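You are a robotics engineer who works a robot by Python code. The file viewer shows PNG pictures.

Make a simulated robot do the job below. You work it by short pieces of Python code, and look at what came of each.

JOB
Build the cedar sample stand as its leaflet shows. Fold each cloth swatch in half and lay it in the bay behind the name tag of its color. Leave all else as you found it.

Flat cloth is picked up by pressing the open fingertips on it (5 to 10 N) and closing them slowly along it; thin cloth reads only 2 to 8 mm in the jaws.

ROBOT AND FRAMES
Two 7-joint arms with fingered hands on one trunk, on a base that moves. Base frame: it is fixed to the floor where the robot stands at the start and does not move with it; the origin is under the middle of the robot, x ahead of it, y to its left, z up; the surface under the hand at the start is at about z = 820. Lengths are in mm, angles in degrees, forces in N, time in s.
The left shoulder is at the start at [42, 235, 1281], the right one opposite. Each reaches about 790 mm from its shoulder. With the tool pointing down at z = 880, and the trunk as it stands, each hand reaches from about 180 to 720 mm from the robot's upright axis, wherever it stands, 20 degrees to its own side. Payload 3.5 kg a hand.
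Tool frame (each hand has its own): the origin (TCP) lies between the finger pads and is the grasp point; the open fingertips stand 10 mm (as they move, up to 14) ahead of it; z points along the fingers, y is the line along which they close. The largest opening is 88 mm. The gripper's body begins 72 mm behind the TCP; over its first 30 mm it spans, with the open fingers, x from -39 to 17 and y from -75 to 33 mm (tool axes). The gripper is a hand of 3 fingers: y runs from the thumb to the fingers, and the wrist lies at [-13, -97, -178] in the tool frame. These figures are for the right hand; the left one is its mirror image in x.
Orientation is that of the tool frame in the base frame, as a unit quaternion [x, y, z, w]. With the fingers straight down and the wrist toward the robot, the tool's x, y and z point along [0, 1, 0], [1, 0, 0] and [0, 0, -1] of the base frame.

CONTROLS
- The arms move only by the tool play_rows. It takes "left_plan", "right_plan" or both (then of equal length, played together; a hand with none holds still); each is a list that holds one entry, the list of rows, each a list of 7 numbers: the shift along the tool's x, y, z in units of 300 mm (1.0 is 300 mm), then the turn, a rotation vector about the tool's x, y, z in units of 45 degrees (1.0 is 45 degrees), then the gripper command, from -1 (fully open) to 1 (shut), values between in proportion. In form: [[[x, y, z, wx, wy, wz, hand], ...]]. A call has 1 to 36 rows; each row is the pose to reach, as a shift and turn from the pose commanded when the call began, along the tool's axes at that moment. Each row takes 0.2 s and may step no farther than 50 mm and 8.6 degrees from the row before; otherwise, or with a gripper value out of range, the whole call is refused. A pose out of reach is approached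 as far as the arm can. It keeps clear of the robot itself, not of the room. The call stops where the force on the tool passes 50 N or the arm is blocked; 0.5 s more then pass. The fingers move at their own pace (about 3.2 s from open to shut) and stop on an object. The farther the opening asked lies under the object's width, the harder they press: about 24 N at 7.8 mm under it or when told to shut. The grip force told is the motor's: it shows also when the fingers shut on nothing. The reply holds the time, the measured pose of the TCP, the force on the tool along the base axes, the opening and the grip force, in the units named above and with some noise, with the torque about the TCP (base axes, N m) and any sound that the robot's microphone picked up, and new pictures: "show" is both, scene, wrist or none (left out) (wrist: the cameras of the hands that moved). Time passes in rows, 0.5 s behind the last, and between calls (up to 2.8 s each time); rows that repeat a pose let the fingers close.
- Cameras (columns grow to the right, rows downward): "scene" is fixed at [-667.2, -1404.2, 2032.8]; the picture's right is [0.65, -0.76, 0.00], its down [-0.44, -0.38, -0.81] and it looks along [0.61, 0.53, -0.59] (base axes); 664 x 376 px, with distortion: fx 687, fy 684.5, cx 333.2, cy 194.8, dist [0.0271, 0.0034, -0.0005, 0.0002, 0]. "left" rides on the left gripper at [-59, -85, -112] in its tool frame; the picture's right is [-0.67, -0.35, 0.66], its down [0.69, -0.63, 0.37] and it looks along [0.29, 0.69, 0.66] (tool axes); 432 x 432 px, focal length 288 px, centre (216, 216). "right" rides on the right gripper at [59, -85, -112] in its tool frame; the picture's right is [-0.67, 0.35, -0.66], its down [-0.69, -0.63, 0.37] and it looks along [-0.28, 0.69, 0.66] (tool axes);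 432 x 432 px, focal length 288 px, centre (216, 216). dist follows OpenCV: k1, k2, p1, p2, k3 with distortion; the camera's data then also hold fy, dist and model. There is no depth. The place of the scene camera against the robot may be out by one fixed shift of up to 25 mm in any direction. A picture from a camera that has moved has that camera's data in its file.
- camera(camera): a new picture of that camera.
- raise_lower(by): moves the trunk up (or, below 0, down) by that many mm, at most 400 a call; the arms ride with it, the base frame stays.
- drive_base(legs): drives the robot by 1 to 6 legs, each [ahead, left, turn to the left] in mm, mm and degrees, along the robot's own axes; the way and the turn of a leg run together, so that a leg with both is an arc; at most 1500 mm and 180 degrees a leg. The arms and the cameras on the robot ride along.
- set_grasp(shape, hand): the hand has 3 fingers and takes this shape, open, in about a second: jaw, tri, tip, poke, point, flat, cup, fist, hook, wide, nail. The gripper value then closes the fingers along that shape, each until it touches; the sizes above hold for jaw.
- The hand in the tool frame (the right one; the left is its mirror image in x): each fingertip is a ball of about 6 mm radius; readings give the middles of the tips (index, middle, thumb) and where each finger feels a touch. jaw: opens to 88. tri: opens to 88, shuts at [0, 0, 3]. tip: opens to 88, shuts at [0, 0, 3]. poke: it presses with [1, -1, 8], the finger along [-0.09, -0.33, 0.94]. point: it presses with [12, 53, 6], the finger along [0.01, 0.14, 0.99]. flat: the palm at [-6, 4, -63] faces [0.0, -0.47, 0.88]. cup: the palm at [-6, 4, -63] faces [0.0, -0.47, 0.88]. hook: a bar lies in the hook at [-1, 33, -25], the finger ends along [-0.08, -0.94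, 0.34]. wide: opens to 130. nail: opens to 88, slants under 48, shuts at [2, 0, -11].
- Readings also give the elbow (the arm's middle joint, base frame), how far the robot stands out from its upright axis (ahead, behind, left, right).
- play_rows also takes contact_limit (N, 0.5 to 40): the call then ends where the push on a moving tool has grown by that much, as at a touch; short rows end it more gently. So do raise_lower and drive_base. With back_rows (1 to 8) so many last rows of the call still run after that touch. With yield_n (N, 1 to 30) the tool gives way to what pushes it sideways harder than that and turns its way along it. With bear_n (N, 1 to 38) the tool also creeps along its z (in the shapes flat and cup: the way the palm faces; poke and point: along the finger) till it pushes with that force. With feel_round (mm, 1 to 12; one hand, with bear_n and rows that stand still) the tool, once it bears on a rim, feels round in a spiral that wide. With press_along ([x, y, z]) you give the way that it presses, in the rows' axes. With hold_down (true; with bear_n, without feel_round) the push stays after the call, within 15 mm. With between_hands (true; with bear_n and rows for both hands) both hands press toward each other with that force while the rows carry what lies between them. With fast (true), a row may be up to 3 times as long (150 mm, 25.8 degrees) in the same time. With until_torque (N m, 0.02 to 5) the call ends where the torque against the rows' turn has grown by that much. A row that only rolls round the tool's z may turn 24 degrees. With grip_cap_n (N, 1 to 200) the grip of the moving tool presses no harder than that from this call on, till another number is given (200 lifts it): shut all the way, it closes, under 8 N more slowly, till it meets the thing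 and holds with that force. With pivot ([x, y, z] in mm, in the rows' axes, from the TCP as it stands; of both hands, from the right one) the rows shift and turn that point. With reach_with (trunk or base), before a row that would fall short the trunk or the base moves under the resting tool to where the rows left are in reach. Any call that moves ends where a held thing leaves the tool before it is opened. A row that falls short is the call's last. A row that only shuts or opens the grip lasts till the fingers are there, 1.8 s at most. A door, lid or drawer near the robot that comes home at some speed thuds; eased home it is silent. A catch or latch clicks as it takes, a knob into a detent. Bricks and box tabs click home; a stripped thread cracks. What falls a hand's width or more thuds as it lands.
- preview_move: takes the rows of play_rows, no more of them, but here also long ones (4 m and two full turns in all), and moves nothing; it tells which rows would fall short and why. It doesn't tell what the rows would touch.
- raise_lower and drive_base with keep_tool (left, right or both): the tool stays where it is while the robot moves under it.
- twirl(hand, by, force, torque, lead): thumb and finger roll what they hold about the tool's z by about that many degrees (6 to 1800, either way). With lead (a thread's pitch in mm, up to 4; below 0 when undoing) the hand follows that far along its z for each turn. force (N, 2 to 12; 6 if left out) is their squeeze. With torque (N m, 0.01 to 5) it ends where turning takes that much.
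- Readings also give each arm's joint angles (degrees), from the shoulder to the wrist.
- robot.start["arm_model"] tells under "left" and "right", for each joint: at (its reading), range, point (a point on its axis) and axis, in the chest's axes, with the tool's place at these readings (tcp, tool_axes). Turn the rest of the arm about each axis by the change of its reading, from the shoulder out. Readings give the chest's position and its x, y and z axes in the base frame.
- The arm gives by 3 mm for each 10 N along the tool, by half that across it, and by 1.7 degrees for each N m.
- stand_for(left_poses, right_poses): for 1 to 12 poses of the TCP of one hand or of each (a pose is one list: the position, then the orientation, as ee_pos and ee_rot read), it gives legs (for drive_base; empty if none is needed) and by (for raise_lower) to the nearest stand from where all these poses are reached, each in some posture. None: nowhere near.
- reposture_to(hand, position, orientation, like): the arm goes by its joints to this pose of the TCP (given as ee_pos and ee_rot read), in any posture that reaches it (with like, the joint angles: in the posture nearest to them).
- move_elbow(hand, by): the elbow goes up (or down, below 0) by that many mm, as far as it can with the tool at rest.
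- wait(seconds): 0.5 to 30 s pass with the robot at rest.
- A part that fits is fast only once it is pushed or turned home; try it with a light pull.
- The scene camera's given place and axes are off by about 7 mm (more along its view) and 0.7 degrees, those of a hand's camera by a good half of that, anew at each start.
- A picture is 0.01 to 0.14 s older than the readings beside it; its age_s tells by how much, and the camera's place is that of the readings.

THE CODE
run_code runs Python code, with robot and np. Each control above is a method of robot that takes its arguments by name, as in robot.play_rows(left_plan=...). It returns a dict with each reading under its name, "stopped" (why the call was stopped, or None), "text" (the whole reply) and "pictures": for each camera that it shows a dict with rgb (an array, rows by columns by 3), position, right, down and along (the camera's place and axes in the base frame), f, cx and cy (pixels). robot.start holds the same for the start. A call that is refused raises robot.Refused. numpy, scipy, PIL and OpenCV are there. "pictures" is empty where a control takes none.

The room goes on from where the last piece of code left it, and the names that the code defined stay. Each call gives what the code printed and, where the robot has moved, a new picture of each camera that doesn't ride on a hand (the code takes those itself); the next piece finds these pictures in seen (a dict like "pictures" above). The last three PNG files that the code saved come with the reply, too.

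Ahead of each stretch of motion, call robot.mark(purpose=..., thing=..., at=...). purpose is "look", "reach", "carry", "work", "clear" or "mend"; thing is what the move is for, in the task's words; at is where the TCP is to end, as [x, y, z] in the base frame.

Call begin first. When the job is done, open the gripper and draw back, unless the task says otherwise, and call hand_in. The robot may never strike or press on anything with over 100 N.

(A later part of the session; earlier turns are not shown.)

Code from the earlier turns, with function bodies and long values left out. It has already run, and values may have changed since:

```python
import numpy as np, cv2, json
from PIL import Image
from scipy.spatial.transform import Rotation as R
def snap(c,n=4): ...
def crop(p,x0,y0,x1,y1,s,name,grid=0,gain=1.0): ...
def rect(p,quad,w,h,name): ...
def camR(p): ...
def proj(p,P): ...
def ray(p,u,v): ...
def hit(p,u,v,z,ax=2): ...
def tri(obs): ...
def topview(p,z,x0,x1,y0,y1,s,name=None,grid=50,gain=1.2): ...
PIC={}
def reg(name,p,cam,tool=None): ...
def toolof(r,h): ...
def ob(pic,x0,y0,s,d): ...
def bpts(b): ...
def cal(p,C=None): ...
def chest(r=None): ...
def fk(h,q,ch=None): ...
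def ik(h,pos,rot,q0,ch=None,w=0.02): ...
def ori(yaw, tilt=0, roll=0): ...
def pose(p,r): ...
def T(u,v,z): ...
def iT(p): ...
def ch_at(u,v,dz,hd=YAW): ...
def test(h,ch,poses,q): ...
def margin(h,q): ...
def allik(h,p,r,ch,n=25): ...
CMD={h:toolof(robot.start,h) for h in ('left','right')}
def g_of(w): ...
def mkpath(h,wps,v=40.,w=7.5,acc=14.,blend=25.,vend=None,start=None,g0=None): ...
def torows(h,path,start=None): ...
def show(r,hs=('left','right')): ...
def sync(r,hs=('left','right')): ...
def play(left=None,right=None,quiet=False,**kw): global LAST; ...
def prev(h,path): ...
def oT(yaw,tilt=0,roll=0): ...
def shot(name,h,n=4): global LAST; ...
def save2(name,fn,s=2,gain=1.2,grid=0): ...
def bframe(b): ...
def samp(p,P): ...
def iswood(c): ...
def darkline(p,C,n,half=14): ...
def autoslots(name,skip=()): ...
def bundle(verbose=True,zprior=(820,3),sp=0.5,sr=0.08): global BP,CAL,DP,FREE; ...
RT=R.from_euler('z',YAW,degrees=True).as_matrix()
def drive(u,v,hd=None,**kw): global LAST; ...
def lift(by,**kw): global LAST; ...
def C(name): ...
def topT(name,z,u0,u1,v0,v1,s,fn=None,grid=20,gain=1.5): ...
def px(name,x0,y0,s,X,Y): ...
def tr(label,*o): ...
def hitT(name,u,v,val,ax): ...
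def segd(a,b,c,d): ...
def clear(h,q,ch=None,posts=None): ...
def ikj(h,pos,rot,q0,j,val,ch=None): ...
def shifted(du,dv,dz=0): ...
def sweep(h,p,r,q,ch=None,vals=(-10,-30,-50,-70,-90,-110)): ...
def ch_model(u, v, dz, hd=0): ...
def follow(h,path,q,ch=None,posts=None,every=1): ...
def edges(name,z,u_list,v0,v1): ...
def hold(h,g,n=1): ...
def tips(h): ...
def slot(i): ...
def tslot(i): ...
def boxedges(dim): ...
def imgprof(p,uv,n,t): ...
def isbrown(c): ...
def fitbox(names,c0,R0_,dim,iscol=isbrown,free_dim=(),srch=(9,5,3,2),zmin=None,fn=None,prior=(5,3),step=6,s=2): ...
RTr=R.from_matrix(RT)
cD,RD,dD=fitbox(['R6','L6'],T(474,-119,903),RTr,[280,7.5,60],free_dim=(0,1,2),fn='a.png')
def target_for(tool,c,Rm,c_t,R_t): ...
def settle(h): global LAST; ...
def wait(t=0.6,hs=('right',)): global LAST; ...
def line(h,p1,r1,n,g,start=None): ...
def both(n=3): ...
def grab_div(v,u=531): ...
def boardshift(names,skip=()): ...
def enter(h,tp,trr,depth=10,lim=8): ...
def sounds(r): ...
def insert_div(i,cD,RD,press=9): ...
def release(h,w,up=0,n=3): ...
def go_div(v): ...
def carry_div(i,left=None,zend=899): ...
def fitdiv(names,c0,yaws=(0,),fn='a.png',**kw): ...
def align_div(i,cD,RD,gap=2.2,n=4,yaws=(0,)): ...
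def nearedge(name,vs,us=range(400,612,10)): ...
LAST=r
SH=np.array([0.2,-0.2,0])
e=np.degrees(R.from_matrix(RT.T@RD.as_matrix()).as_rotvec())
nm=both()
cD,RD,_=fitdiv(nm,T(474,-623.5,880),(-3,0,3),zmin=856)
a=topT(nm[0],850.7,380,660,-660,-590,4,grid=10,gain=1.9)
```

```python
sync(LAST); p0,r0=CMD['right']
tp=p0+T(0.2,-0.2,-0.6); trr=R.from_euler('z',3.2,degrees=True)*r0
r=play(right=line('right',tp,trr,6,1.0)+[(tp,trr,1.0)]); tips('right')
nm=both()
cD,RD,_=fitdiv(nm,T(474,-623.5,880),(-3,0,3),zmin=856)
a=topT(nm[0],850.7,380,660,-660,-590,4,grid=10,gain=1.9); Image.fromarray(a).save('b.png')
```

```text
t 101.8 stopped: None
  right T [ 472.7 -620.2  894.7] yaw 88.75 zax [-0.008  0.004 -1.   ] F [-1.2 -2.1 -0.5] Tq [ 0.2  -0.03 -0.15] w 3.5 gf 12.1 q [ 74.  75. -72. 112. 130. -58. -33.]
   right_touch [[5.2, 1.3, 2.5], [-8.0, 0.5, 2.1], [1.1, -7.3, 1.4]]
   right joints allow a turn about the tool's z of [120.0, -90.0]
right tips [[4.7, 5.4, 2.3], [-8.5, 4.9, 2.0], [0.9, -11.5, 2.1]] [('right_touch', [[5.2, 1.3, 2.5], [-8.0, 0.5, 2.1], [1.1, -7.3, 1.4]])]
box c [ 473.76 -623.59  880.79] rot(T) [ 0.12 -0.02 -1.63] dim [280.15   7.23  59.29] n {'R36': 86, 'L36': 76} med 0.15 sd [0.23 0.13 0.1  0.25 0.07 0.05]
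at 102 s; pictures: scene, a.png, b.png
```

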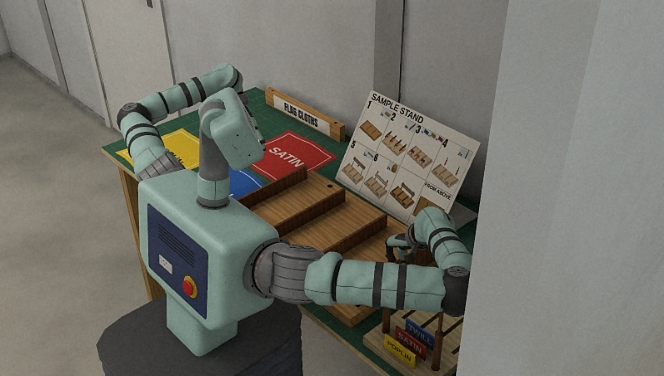

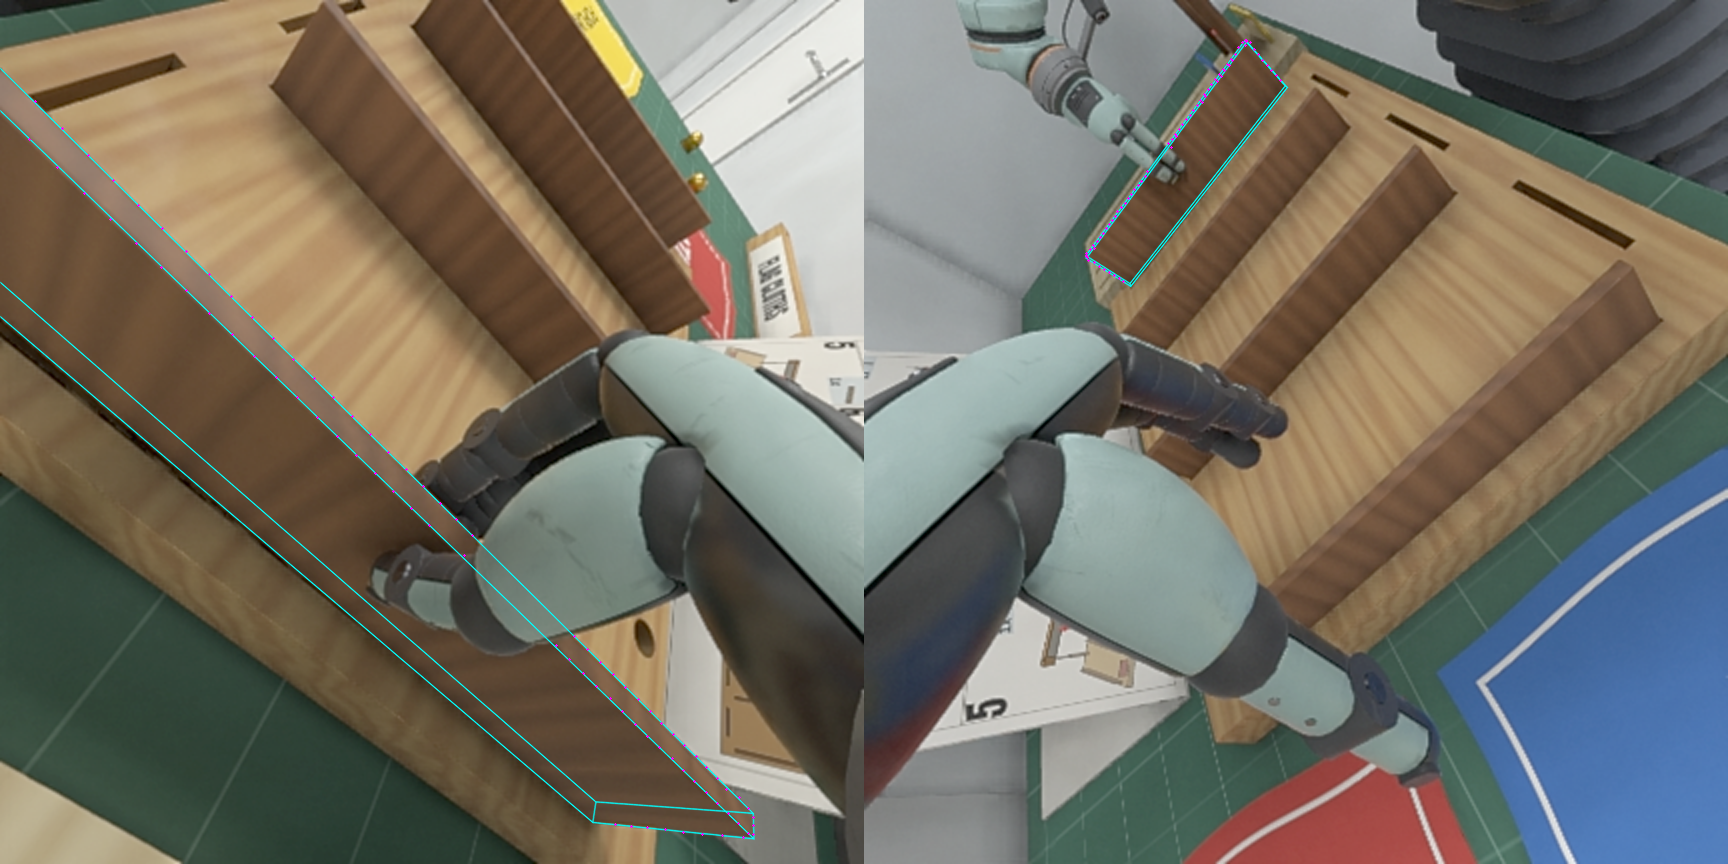

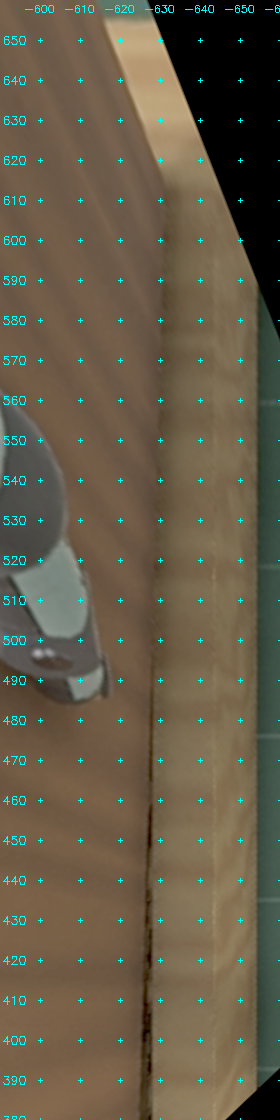

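```python
p0,r0=CMD['right']
tp=p0+T(0.2,0,-0.3); trr=R.from_euler('z',6,degrees=True)*r0
r=play(right=line('right',tp,trr,8,1.0)+[(tp,trr,1.0)]); tips('right')
nm=both()
cD,RD,_=fitdiv(nm,T(474,-623.5,880),(-3,0,3,6),zmin=856)
a=topT(nm[0],850.7,380,660,-660,-590,4,grid=10,gain=1.9); Image.fromarray(a).save('b.png')
```

```text
t 103.8 stopped: None
  right T [ 473.1 -619.8  894.6] yaw 94.83 zax [-0.006  0.001 -1.   ] F [-0.9 -2.9  4.9] Tq [ 0.   -0.13 -0.09] w 2.2 gf 11.8 q [ 74.  73. -71. 109. 134. -63. -38.]
   right_touch [[5.7, 0.9, 4.1], [-8.4, 0.7, 3.1], [0.7, -5.9, 3.1]]
   right joints allow a turn about the tool's z of [130.0, -80.0]
right tips [[5.3, 4.8, 3.8], [-9.0, 5.4, 2.6], [0.8, -10.0, 3.2]] [('right_touch', [[5.7, 0.9, 4.1], [-8.4, 0.7, 3.1], [0.7, -5.9, 3.1]])]
box c [ 474.07 -622.71  880.47] rot(T) [-0.2   0.03 -1.53] dim [280.15   7.23  59.29] n {'R37': 81, 'L37': 75} med 0.18 sd [0.18 0.33 0.12 0.62 0.11 0.08]
at 104 s; pictures: scene, a.png, b.png
```

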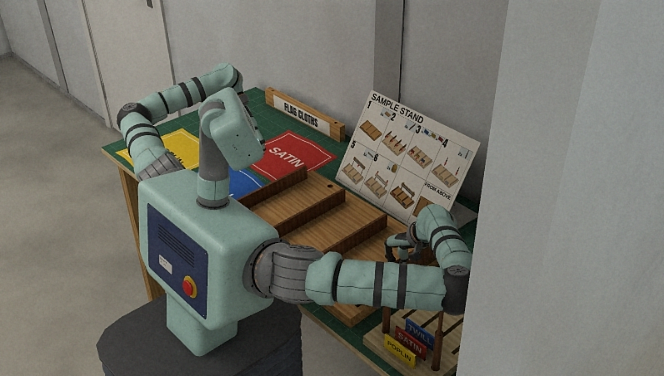

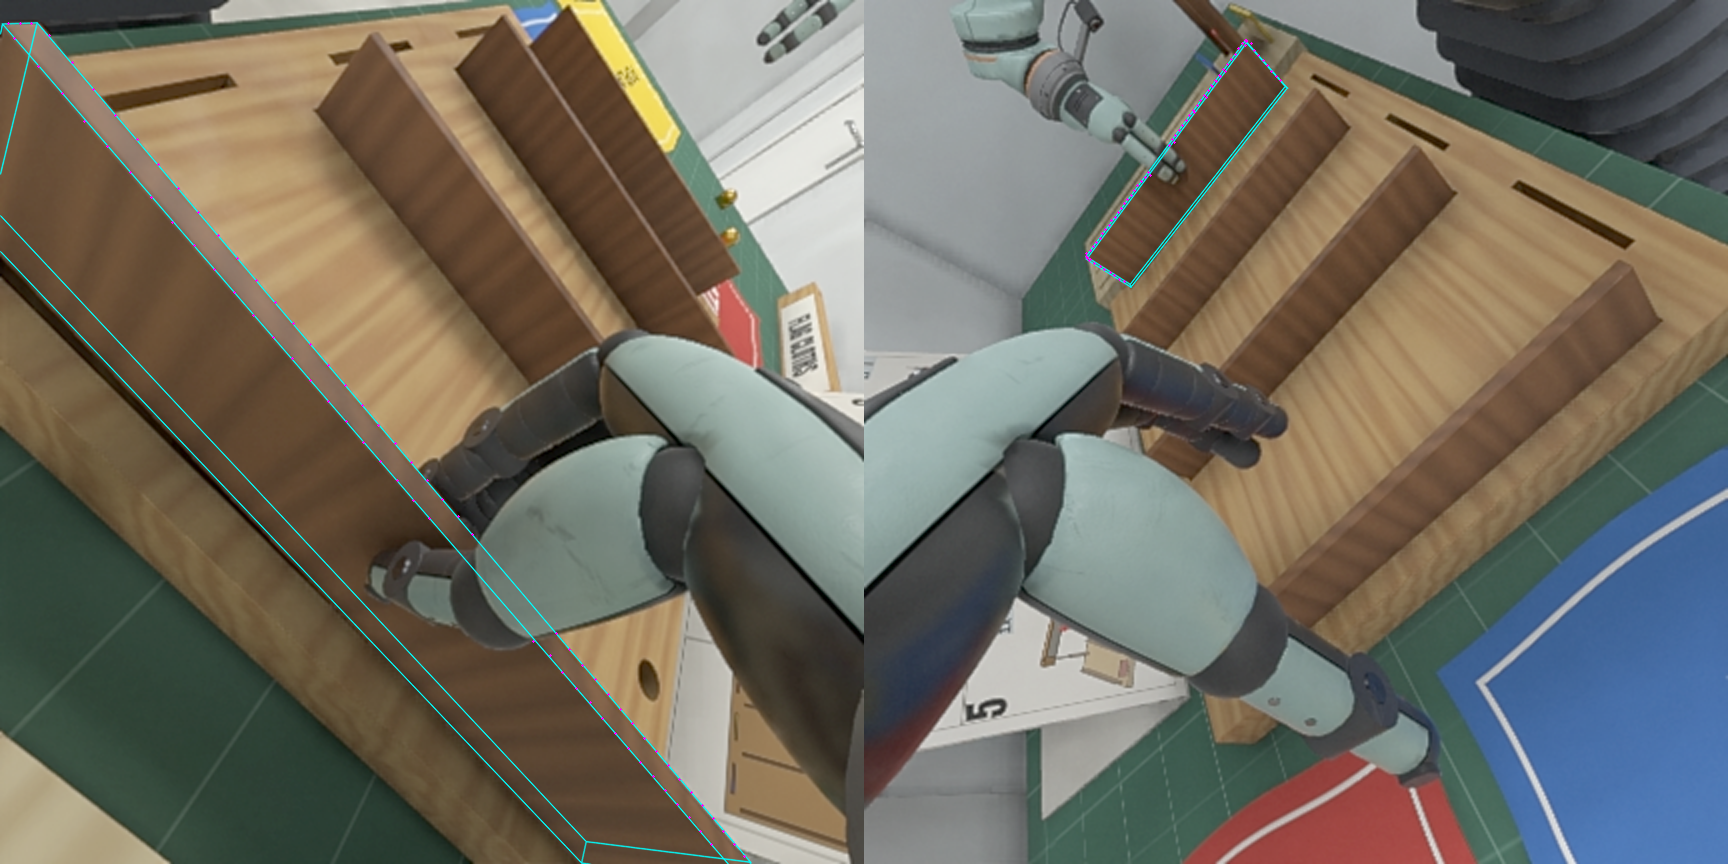

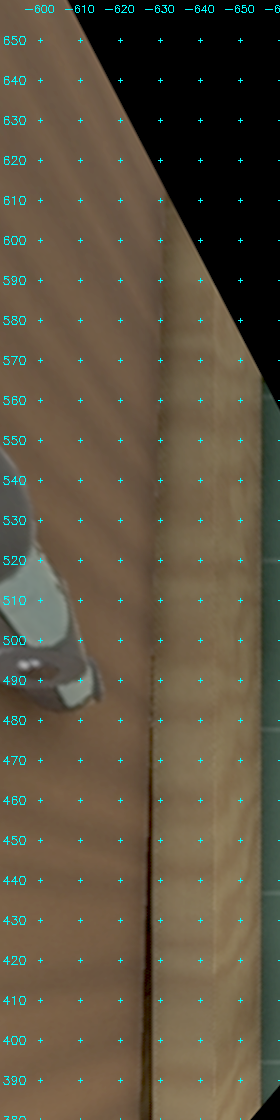

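```python
robot.mark(purpose='mend',thing='fourth divider, resting askew on the rim',at=T(473,-620,898).tolist())
sync(LAST); p0,r0=CMD['right']
trr=R.from_euler('z',-6.5,degrees=True)*r0
a=line('right',p0+[0,0,1.0],trr,4,1.0); b=line('right',p0+[0,0,4.5],trr,2,1.0,(p0+[0,0,1.0],trr))
r=play(right=a+b); 
wait(0.9); tips('right')
nm=both(); cD,RD,_=fitdiv(nm,T(474,-623.5,883),(-6,-3,0,3,6))
wait(0.5); tips('right')
nm=both(); cD,RD,_=fitdiv(nm,T(474,-623.5,883),(-6,-3,0,3,6))
```

```text
t 105.4 stopped: None
  right T [ 473.  -620.1  898. ] yaw 88.41 zax [-0.004  0.006 -1.   ] F [-0.3  0.3 -2. ] Tq [-0.13 -0.    0.  ] w 1.9 gf 12.6 q [ 74.  75. -72. 112. 130. -58. -32.]
   right_touch [[5.0, 0.6, 2.9], [-10.0, 2.0, 3.0], [0.4, -6.0, 2.4]]
   right joints allow a turn about the tool's z of [120.0, -80.0]
t 106.3 stopped: None
  right T [ 473.1 -620.   897.9] yaw 88.41 zax [-0.004  0.006 -1.   ] F [-0.3  0.3 -1.9] Tq [-0.15 -0.01  0.  ] w 1.9 gf 12.3 q [ 74.  75. -72. 112. 130. -58. -32.]
   left_mean force [-0.24, 1.52, 0.54]
   right_mean force [-0.29, 0.29, -1.95]
   right_touch [[5.1, 0.8, 3.2], [-10.7, 2.1, 3.3], [-0.1, -5.6, 2.4]]
right tips [[5.3, 4.8, 3.8], [-9.0, 6.5, 3.7], [-1.2, -9.8, 3.5]] [('right_touch', [[5.1, 0.8, 3.2], [-10.7, 2.1, 3.3], [-0.1, -5.6, 2.4]])]
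box c [ 474.21 -623.65  883.07] rot(T) [-2.84  1.2   1.2 ] dim [280.15   7.23  59.29] n {'R38': 125, 'L38': 130} med 0.25 sd [0.22 0.08 0.11 0.11 0.05 0.05]
t 106.8 stopped: None
  right T [ 473.1 -620.   897.9] yaw 88.41 zax [-0.004  0.006 -1.   ] F [-0.3  0.3 -1.9] Tq [-0.14 -0.    0.  ] w 1.9 gf 11.9 q [ 74.  75. -72. 112. 130. -58. -32.]
   left_mean force [-0.25, 1.52, 0.55]
   right_mean force [-0.29, 0.31, -1.96]
   right_touch [[5.8, 1.3, 3.0], [-10.1, 2.5, 3.0], [0.1, -6.2, 3.2]]
right tips [[5.3, 4.8, 3.8], [-9.0, 6.5, 3.7], [-1.2, -9.8, 3.5]] [('right_touch', [[5.8, 1.3, 3.0], [-10.1, 2.5, 3.0], [0.1, -6.2, 3.2]])]
box c [ 474.2  -623.69  883.14] rot(T) [-2.79  1.21  1.22] dim [280.15   7.23  59.29] n {'R39': 125, 'L39': 131} med 0.24 sd [0.24 0.08 0.11 0.1  0.05 0.04]
at 107 s; pictures: scene, a.png
```

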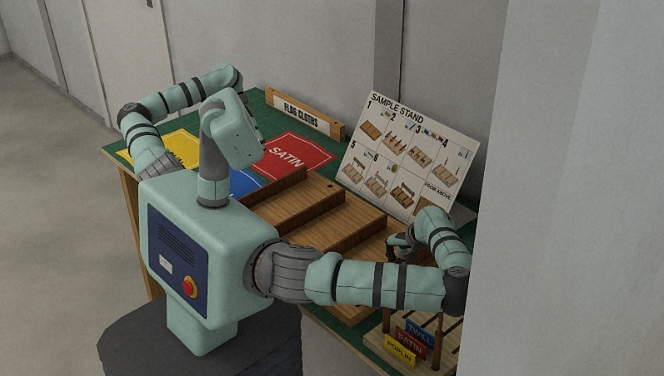

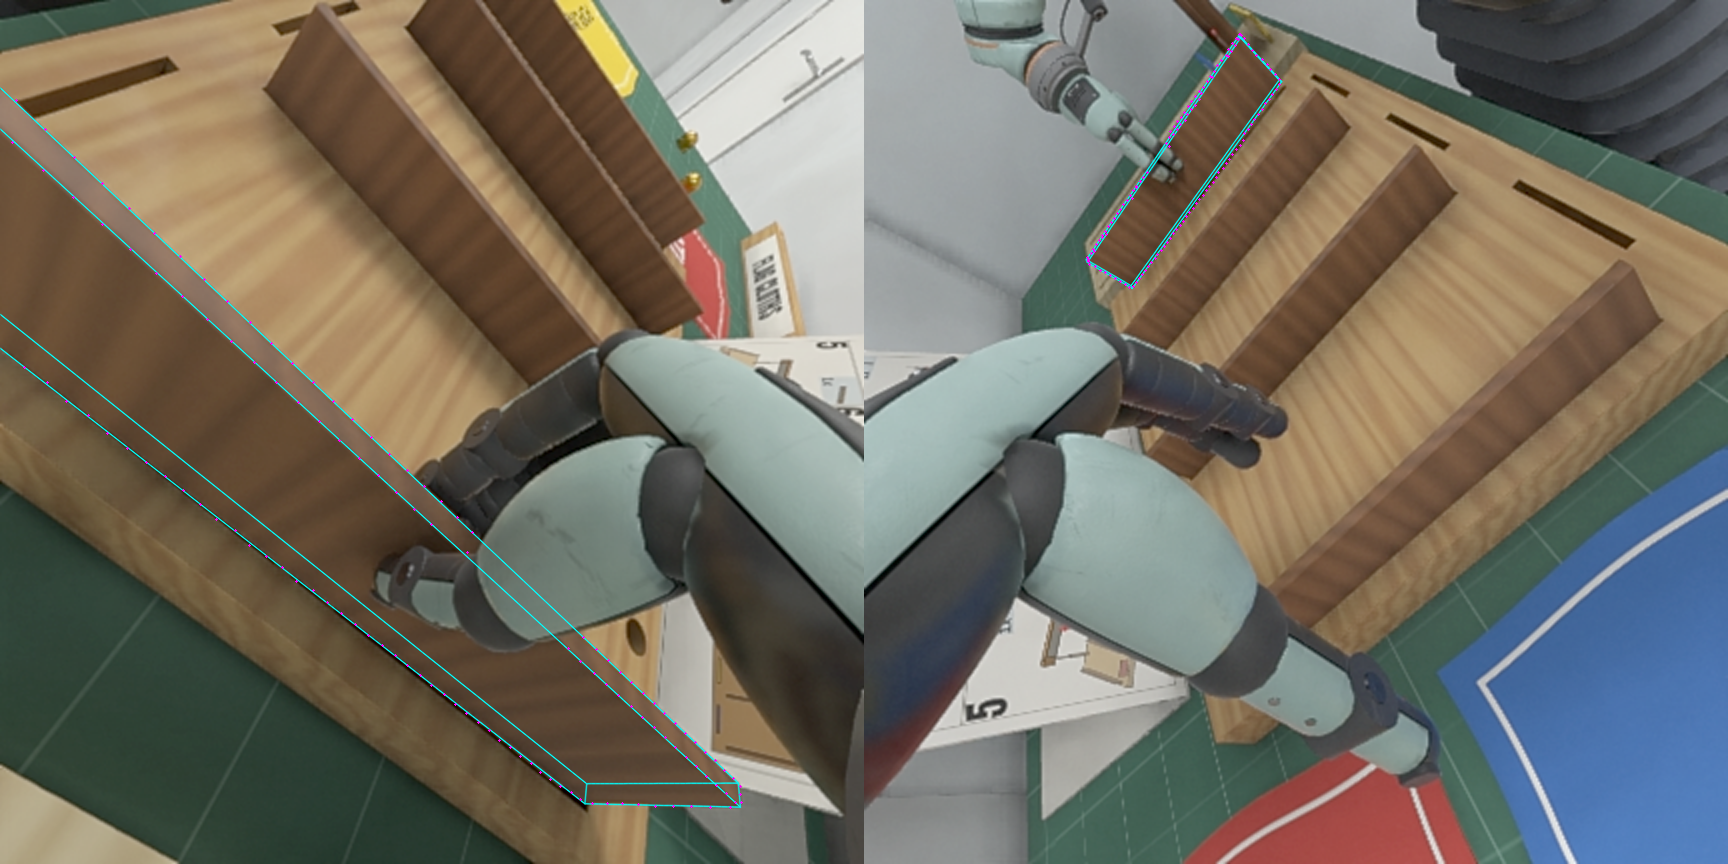

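```python
cD,RD,_=align_div(4,cD,RD,gap=2.5,n=6,yaws=(-6,-3,0,3,6))
wait(0.5); tips('right')
nm=both(); cD,RD,_=fitdiv(nm,T(474,-623.5,883),(-6,-3,0,3,6))
e=np.degrees(R.from_matrix(RT.T@RD.as_matrix()).as_rotvec()); print(e)
if abs(e[2])<0.45 and abs(e[1])<0.7 and np.abs(iT(cD)[:2]-(slot(4)+SH)[:2]).max()<1.5:
    o=insert_div(4,cD,RD,press=4.5)
```

```text
t 108.5 stopped: None
  right T [ 472.8 -620.8  898.1] yaw 87.50 zax [ 0.014  0.052 -0.999] F [-0.9 -1.6 -1.3] Tq [ 0.2  -0.1  -0.06] w 2.4 gf 12.0 q [ 72.  76. -70. 113. 130. -55. -35.]
   left_mean force [-0.71, 1.27, -0.12]
   right_mean force [-1.11, -1.56, -1.29]
   right_touch [[4.5, 0.4, 3.5], [-9.3, 1.9, 3.7], [-0.2, -5.7, 2.9]]
   right joints allow a turn about the tool's z of [30.0, -230.0]
box c [ 473.94 -623.86  883.7 ] rot(T) [ 1.39 -0.33  1.13] dim [280.15   7.23  59.29] n {'R40': 122, 'L40': 136} med 0.23 sd [0.23 0.09 0.12 0.08 0.06 0.05]
target [ 474.4 -623.6  882.9]
right tips [[4.9, 5.1, 3.3], [-8.8, 5.9, 2.9], [-0.5, -9.8, 3.7]] [('right_touch', [[4.5, 0.4, 3.5], [-9.3, 1.9, 3.7], [-0.2, -5.7, 2.9]])]
t 109.0 stopped: None
  right T [ 472.9 -620.9  898.2] yaw 87.50 zax [ 0.014  0.052 -0.999] F [-0.9 -1.6 -1.4] Tq [ 0.21 -0.09 -0.05] w 2.4 gf 12.5 q [ 72.  76. -70. 113. 130. -55. -35.]
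   left_mean force [-0.72, 1.26, -0.12]
   right_mean force [-1.14, -1.55, -1.29]
   right_touch [[4.7, 0.9, 3.3], [-9.3, 1.2, 2.7], [0.1, -5.3, 3.9]]
right tips [[4.9, 5.1, 3.3], [-8.8, 5.9, 2.9], [-0.5, -9.8, 3.7]] [('right_touch', [[4.7, 0.9, 3.3], [-9.3, 1.2, 2.7], [0.1, -5.3, 3.9]])]
box c [ 474.03 -623.97  883.76] rot(T) [ 1.36 -0.33  1.12] dim [280.15   7.23  59.29] n {'R41': 121, 'L41': 131} med 0.24 sd [0.24 0.09 0.13 0.08 0.06 0.05]
[ 1.4 -0.3  1.1]
at 109 s; pictures: scene, a.png
```

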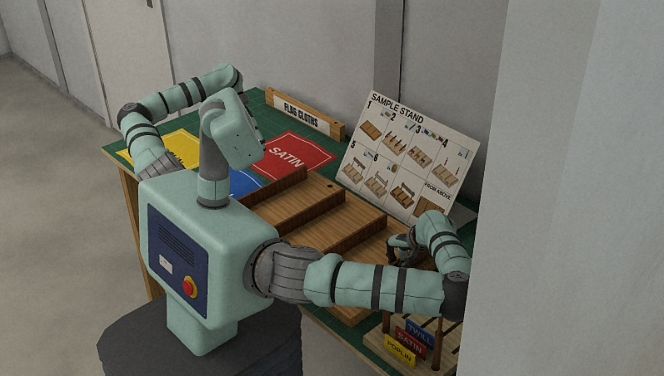

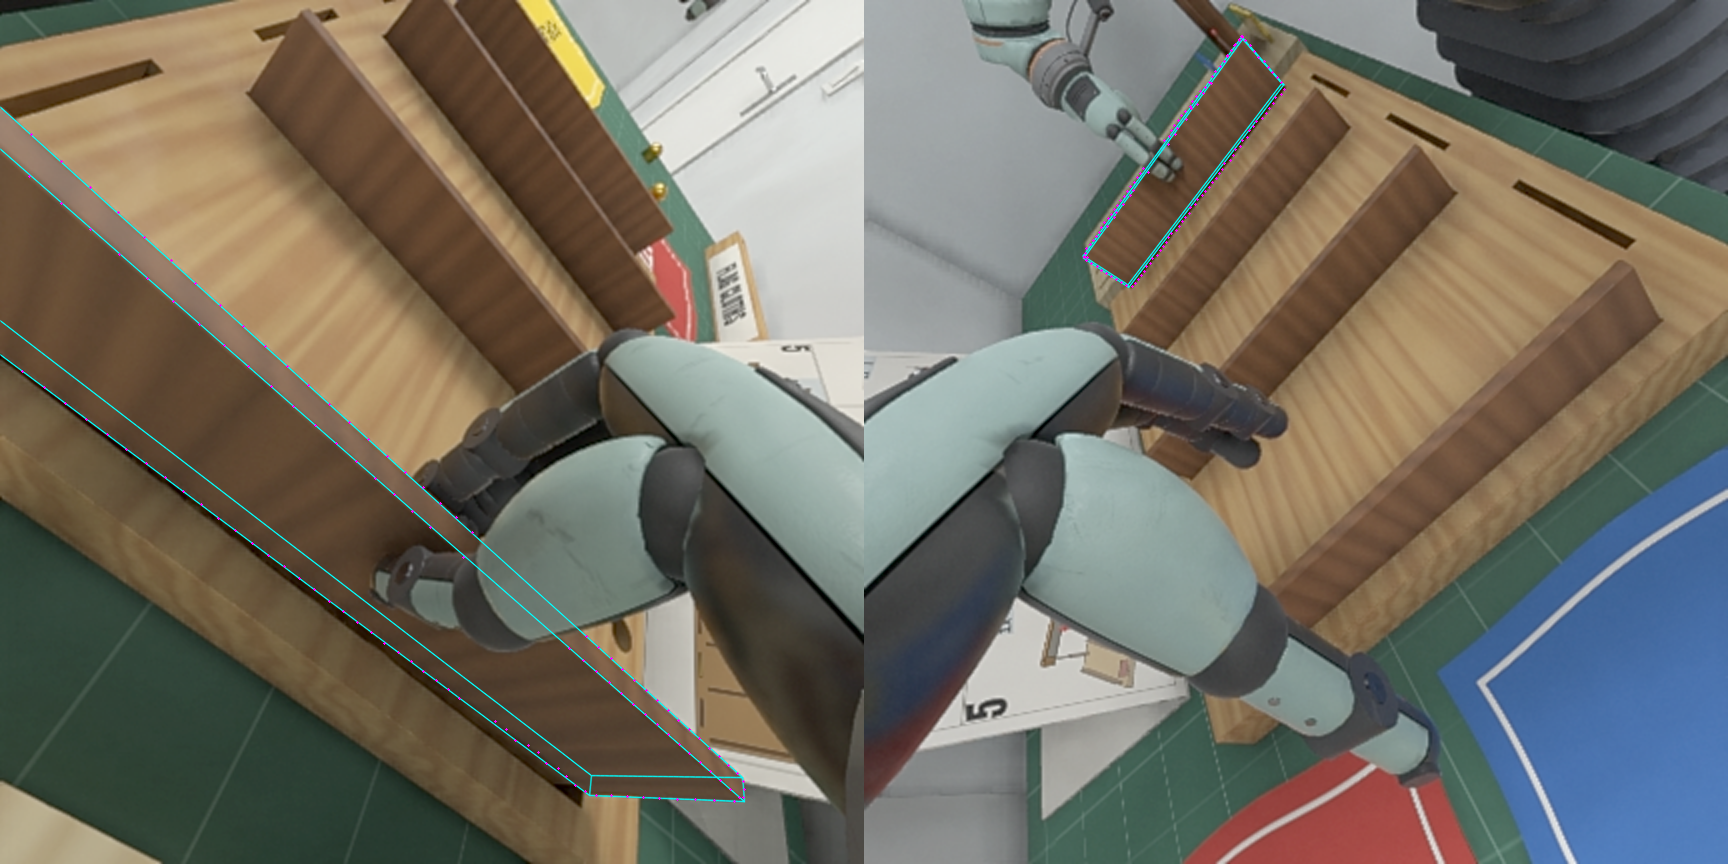

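```python
p0,r0=CMD['right']
tp=p0+T(0.1,-0.3,-1.2); trr=R.from_euler('z',-1.15,degrees=True)*r0
r=play(right=line('right',tp,trr,3,1.0)+[(tp,trr,1.0)]); tips('right')
nm=both(); cD,RD,_=fitdiv(nm,T(474,-623.5,883),(-6,-3,0,3,6))
e=np.degrees(R.from_matrix(RT.T@RD.as_matrix()).as_rotvec()); bc=iT(cD+RD.apply([0,0,-30])); print(e,bc)
if abs(e[2])<0.4 and abs(e[1])<0.7 and np.abs(bc[:2]-(slot(4)+SH)[:2]).max()<1.2:
    d=slot(4)+SH-bc; tp2=tp+T(d[0],d[1],0); trr2=R.from_euler('z',-e[2],degrees=True)*trr
    robot.mark(purpose='work',thing='fourth divider into its slot',at=(tp2-[0,0,18]).tolist())
    r=enter('right',tp2,trr2,11,lim=6)
    if not r['stopped']:
        bot=tp2-[0,0,iT(cD)[2]-864.5+4.5]
        r=play(right=line('right',bot,trr2,4,1.0)+[(bot,trr2,1.0)])
    nm=both(2); cD,RD,_=fitdiv(nm,T(474,-623.5,iT(r['right_ee_pos'])[2]-14),(0,),zmin=856)
```

```text
t 110.0 stopped: None
  right T [ 473.4 -621.1  896.5] yaw 86.12 zax [ 0.015  0.054 -0.998] F [-0.8 -0.9 -1. ] Tq [0.05 0.04 0.03] w 3.5 gf 12.2 q [ 72.  77. -70. 113. 129. -54. -34.]
   right_touch [[5.0, 1.1, 3.4], [-8.6, 1.6, 3.3], [0.8, -5.7, 2.4]]
   right joints allow a turn about the tool's z of [30.0, -230.0]
right tips [[4.9, 5.1, 3.3], [-8.8, 5.9, 2.9], [0.8, -10.1, 1.9]] [('right_touch', [[5.0, 1.1, 3.4], [-8.6, 1.6, 3.3], [0.8, -5.7, 2.4]])]
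box c [ 474.35 -624.07  882.12] rot(T) [ 0.78 -0.56 -1.74] dim [280.15   7.23  59.29] n {'R42': 125, 'L42': 128} med 0.21 sd [0.22 0.07 0.1  0.08 0.05 0.04]
[ 0.8 -0.6 -1.7] [ 474.6 -623.7  852.1]
at 110 s; pictures: scene, a.png
```

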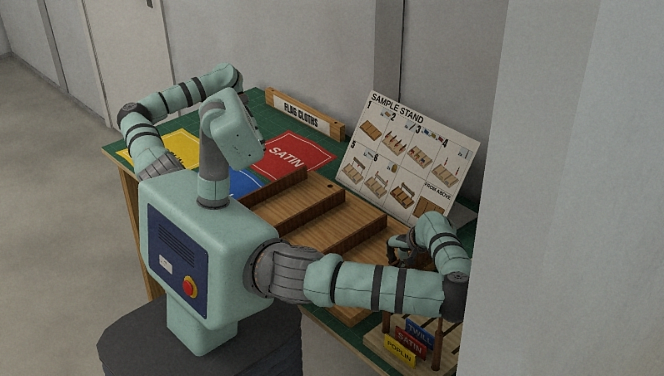

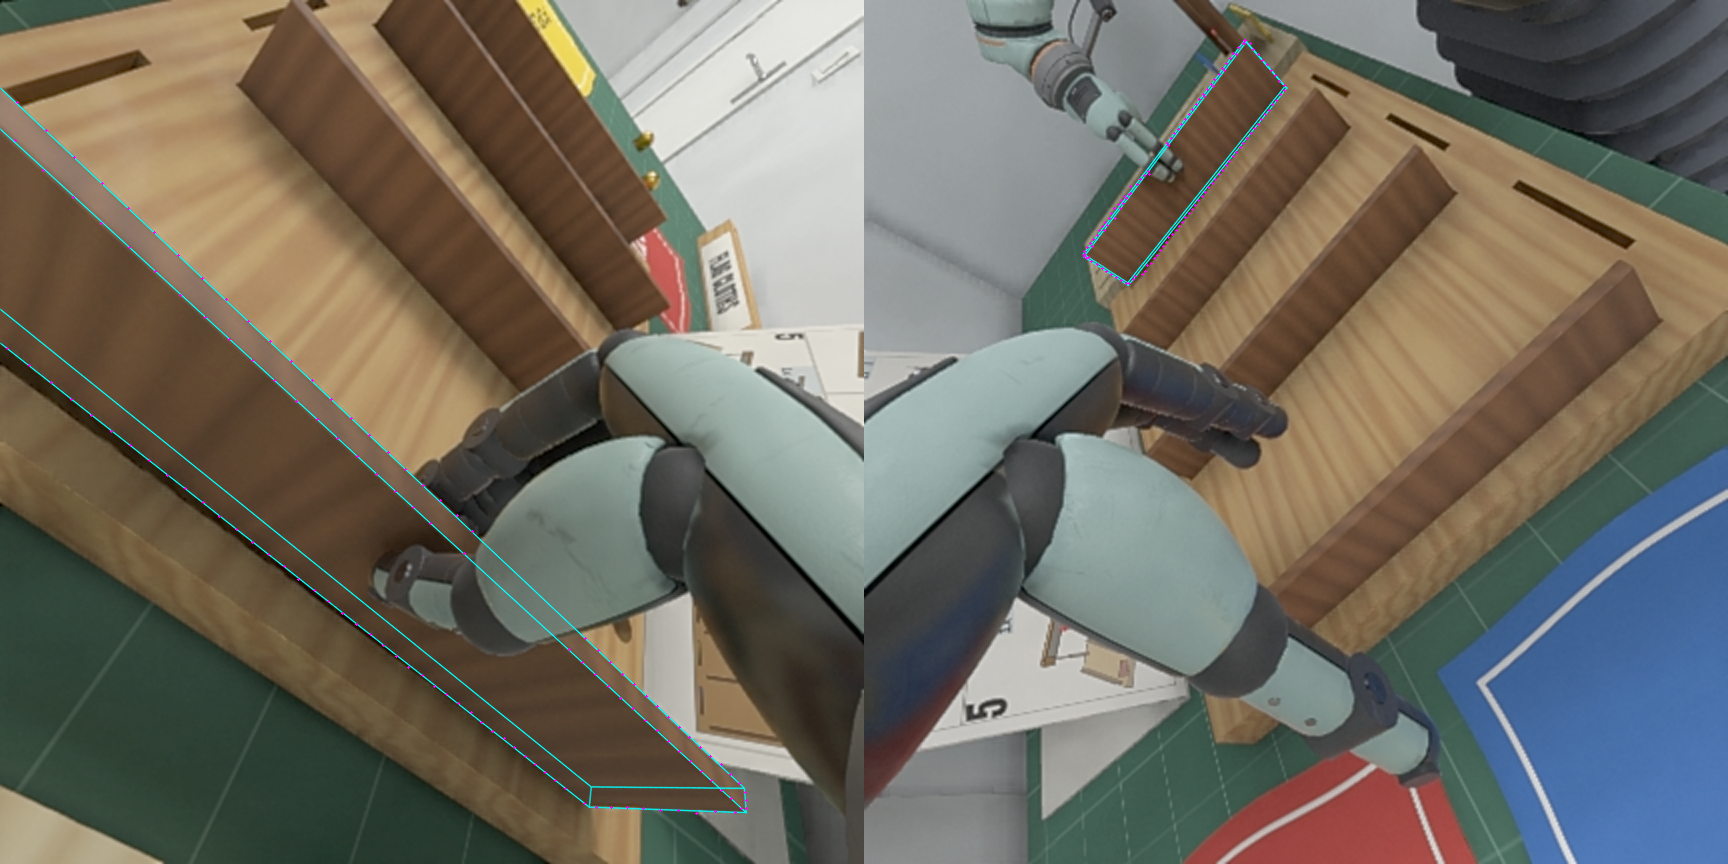

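```python
def corners(c,Rm):
    f=iT(c+Rm.apply([-140,0,-30])); b=iT(c+Rm.apply([140,0,-30])); print('front',f,'back',b); return f,b
corners(cD,RD)
p0,r0=CMD['right']
r1=R.from_rotvec(T(0,np.radians(-1.5),0))*r0; p1=p0+[0,0,0.3]
a=line('right',p1,r1,2,1.0); b=line('right',p1+T(-0.6,2.1,0),r1,2,1.0,(p1,r1))
r=play(right=a+b); tips('right')
nm=both(); cD,RD,_=fitdiv(nm,T(474,-623.5,883),(-3,0,3)); f,b=corners(cD,RD)
```

```text
front [ 334.7 -619.4  850.8] back [ 614.6 -627.9  853.5]
t 111.3 stopped: None
  right T [ 472.7 -619.1  897.1] yaw 86.28 zax [ 0.045  0.053 -0.998] F [-1.4 -1.6 -0.5] Tq [ 0.11 -0.11 -0.02] w 3.5 gf 12.1 q [ 71.  77. -70. 115. 126. -52. -33.]
   right_touch [[5.3, 0.8, 2.8], [-8.3, 2.0, 2.3], [1.3, -6.1, 2.3]]
   right joints allow a turn about the tool's z of [30.0, -230.0]
right tips [[4.9, 5.1, 3.3], [-8.8, 5.9, 2.9], [0.8, -10.1, 1.9]] [('right_touch', [[5.3, 0.8, 2.8], [-8.3, 2.0, 2.3], [1.3, -6.1, 2.3]])]
box c [ 473.93 -622.07  882.57] rot(T) [ 0.76 -0.83 -1.48] dim [280.15   7.23  59.29] n {'R43': 124, 'L43': 125} med 0.2 sd [0.23 0.07 0.1  0.08 0.05 0.04]
front [ 334.4 -618.   850.6] back [ 614.3 -625.3  854.6]
at 111 s; pictures: scene, a.png
```

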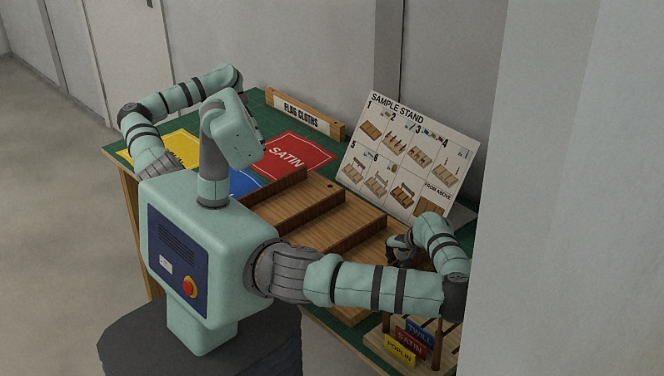

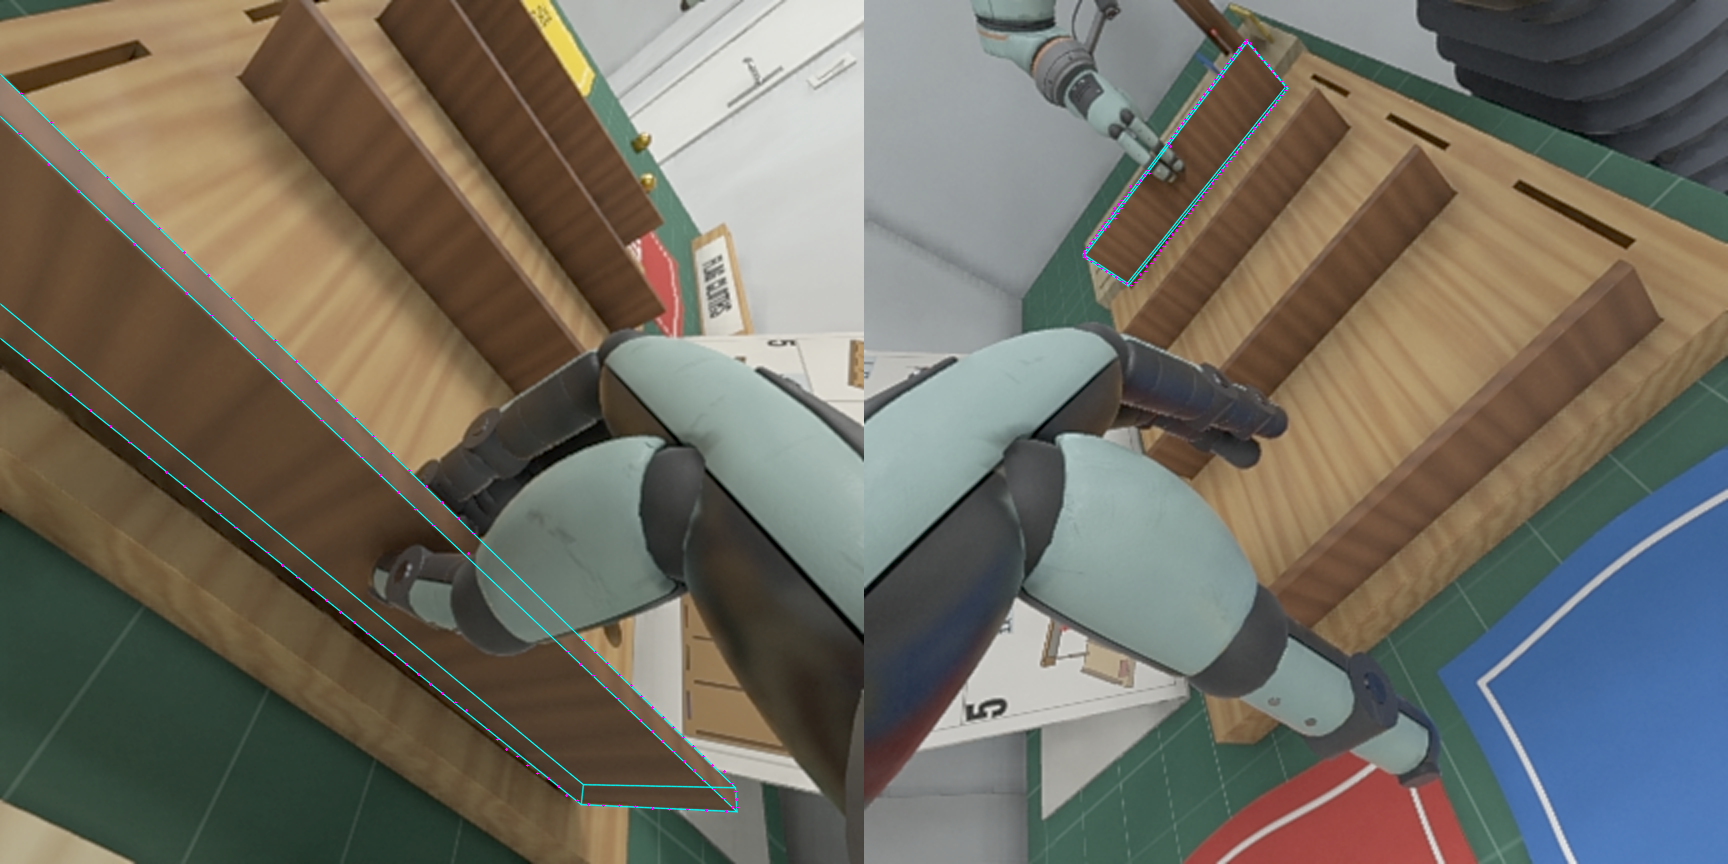

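```python
p0,r0=CMD['right']
p1=p0+T(0.1,-2.05,0); r1=R.from_euler('z',0.3,degrees=True)*r0
r2=R.from_euler('z',2.6,degrees=True)*R.from_rotvec(T(0,np.radians(-0.5),0))*r0
r=play(right=line('right',p1,r1,2,1.0)+line('right',p1,r2,7,1.0,(p1,r1))); tips('right')
nm=both(); cD,RD,_=fitdiv(nm,T(474,-623.5,882),(-3,0,3),zmin=856); f,b=corners(cD,RD)
```

```text
t 113.5 stopped: None
  right T [ 472.2 -621.1  896.7] yaw 89.05 zax [ 0.05   0.056 -0.997] F [ 0.  -1.   0.2] Tq [0.06 0.23 0.1 ] w 3.5 gf 12.1 q [ 71.  77. -69. 114. 129. -54. -37.]
   right_touch [[4.4, 0.5, 2.4], [-9.2, 1.5, 3.0], [1.2, -6.3, 2.9]]
   right joints allow a turn about the tool's z of [30.0, -230.0]
right tips [[4.9, 5.1, 3.3], [-8.8, 5.9, 2.9], [0.8, -10.1, 1.9]] [('right_touch', [[4.4, 0.5, 2.4], [-9.2, 1.5, 3.0], [1.2, -6.3, 2.9]])]
box c [ 473.86 -624.1   882.4 ] rot(T) [ 1.24 -2.63  0.38] dim [280.15   7.23  59.29] n {'R44': 94, 'L44': 91} med 0.16 sd [0.22 0.1  0.1  0.15 0.06 0.05]
front [ 335.4 -624.3  846. ] back [ 615.1 -622.6  858.9]
at 113 s; pictures: scene, a.png
```

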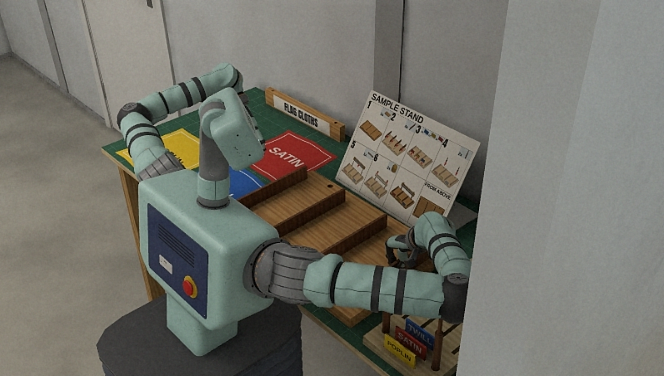

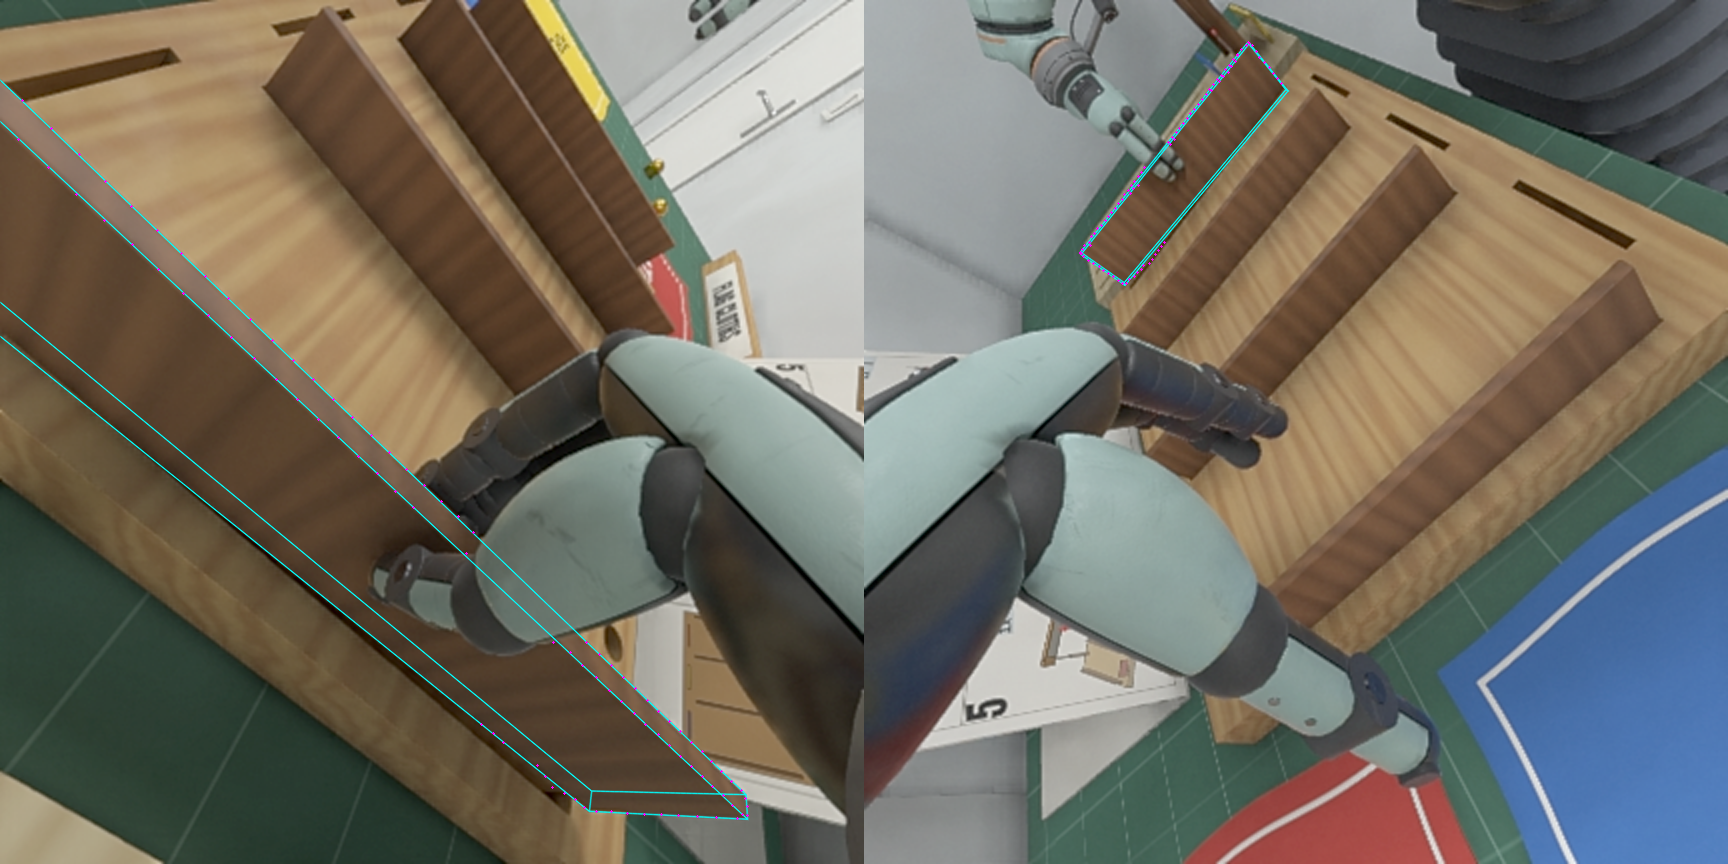

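```python
sync(LAST)
Rt=R.from_euler('z',-0.25,degrees=True)*RTr
tp,trr=target_for(toolof(LAST,'right'),cD,RD,T(474.0,-623.7,875.5),Rt)
robot.mark(purpose='work',thing='fourth divider into its slot',at=(tp-[0,0,11]).tolist())
r=play(right=line('right',tp,trr,4,1.0)+line('right',tp-[0,0,5],trr,2,1.0,(tp,trr)),contact_limit=7)
if not r['stopped']:
    bot=tp-[0,0,11+4.5]
    r=play(right=line('right',bot,trr,3,1.0)+[(bot,trr,1.0)])
nm=both(2); cD,RD,_=fitdiv(nm,T(474,-623.5,iT(r['right_ee_pos'])[2]-13),(0,),zmin=856); f,b=corners(cD,RD)
```

```text
t 115.0 stopped: None
  right T [ 473.7 -620.2  885. ] yaw 88.41 zax [ 0.007  0.038 -0.999] F [-0.8 -1.6  1. ] Tq [-0.08 -0.04 -0.02] w 3.8 gf 11.3 q [ 71.  75. -70. 111. 129. -56. -35.]
   right_touch [[4.6, 1.1, 2.7], [-8.9, 1.8, 2.0], [0.2, -7.6, 2.3]]
   right joints allow a turn about the tool's z of [30.0, -230.0]
t 115.9 stopped: None
  right T [ 473.5 -620.   877.8] yaw 88.42 zax [ 0.009  0.038 -0.999] F [-1.1 -1.6  6.2] Tq [ 0.15 -0.15 -0.03] w 4.3 gf 12.1 q [ 70.  74. -70. 111. 128. -55. -36.]
   right_touch [[5.0, 1.1, 3.6], [-8.9, 2.9, 2.1], [-0.6, -7.1, 2.3]]
   right joints allow a turn about the tool's z of [30.0, -230.0]
box c [ 475.04 -623.36  864.48] rot(T) [0.34 0.01 0.02] dim [280.15   7.23  59.29] n {'R45': 84, 'L45': 74} med 0.15 sd [0.32 0.2  0.11 0.38 0.09 0.06]
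front [ 335.  -623.2  834.5] back [ 615.  -623.1  834.5]
at 116 s; pictures: scene, a.png
```

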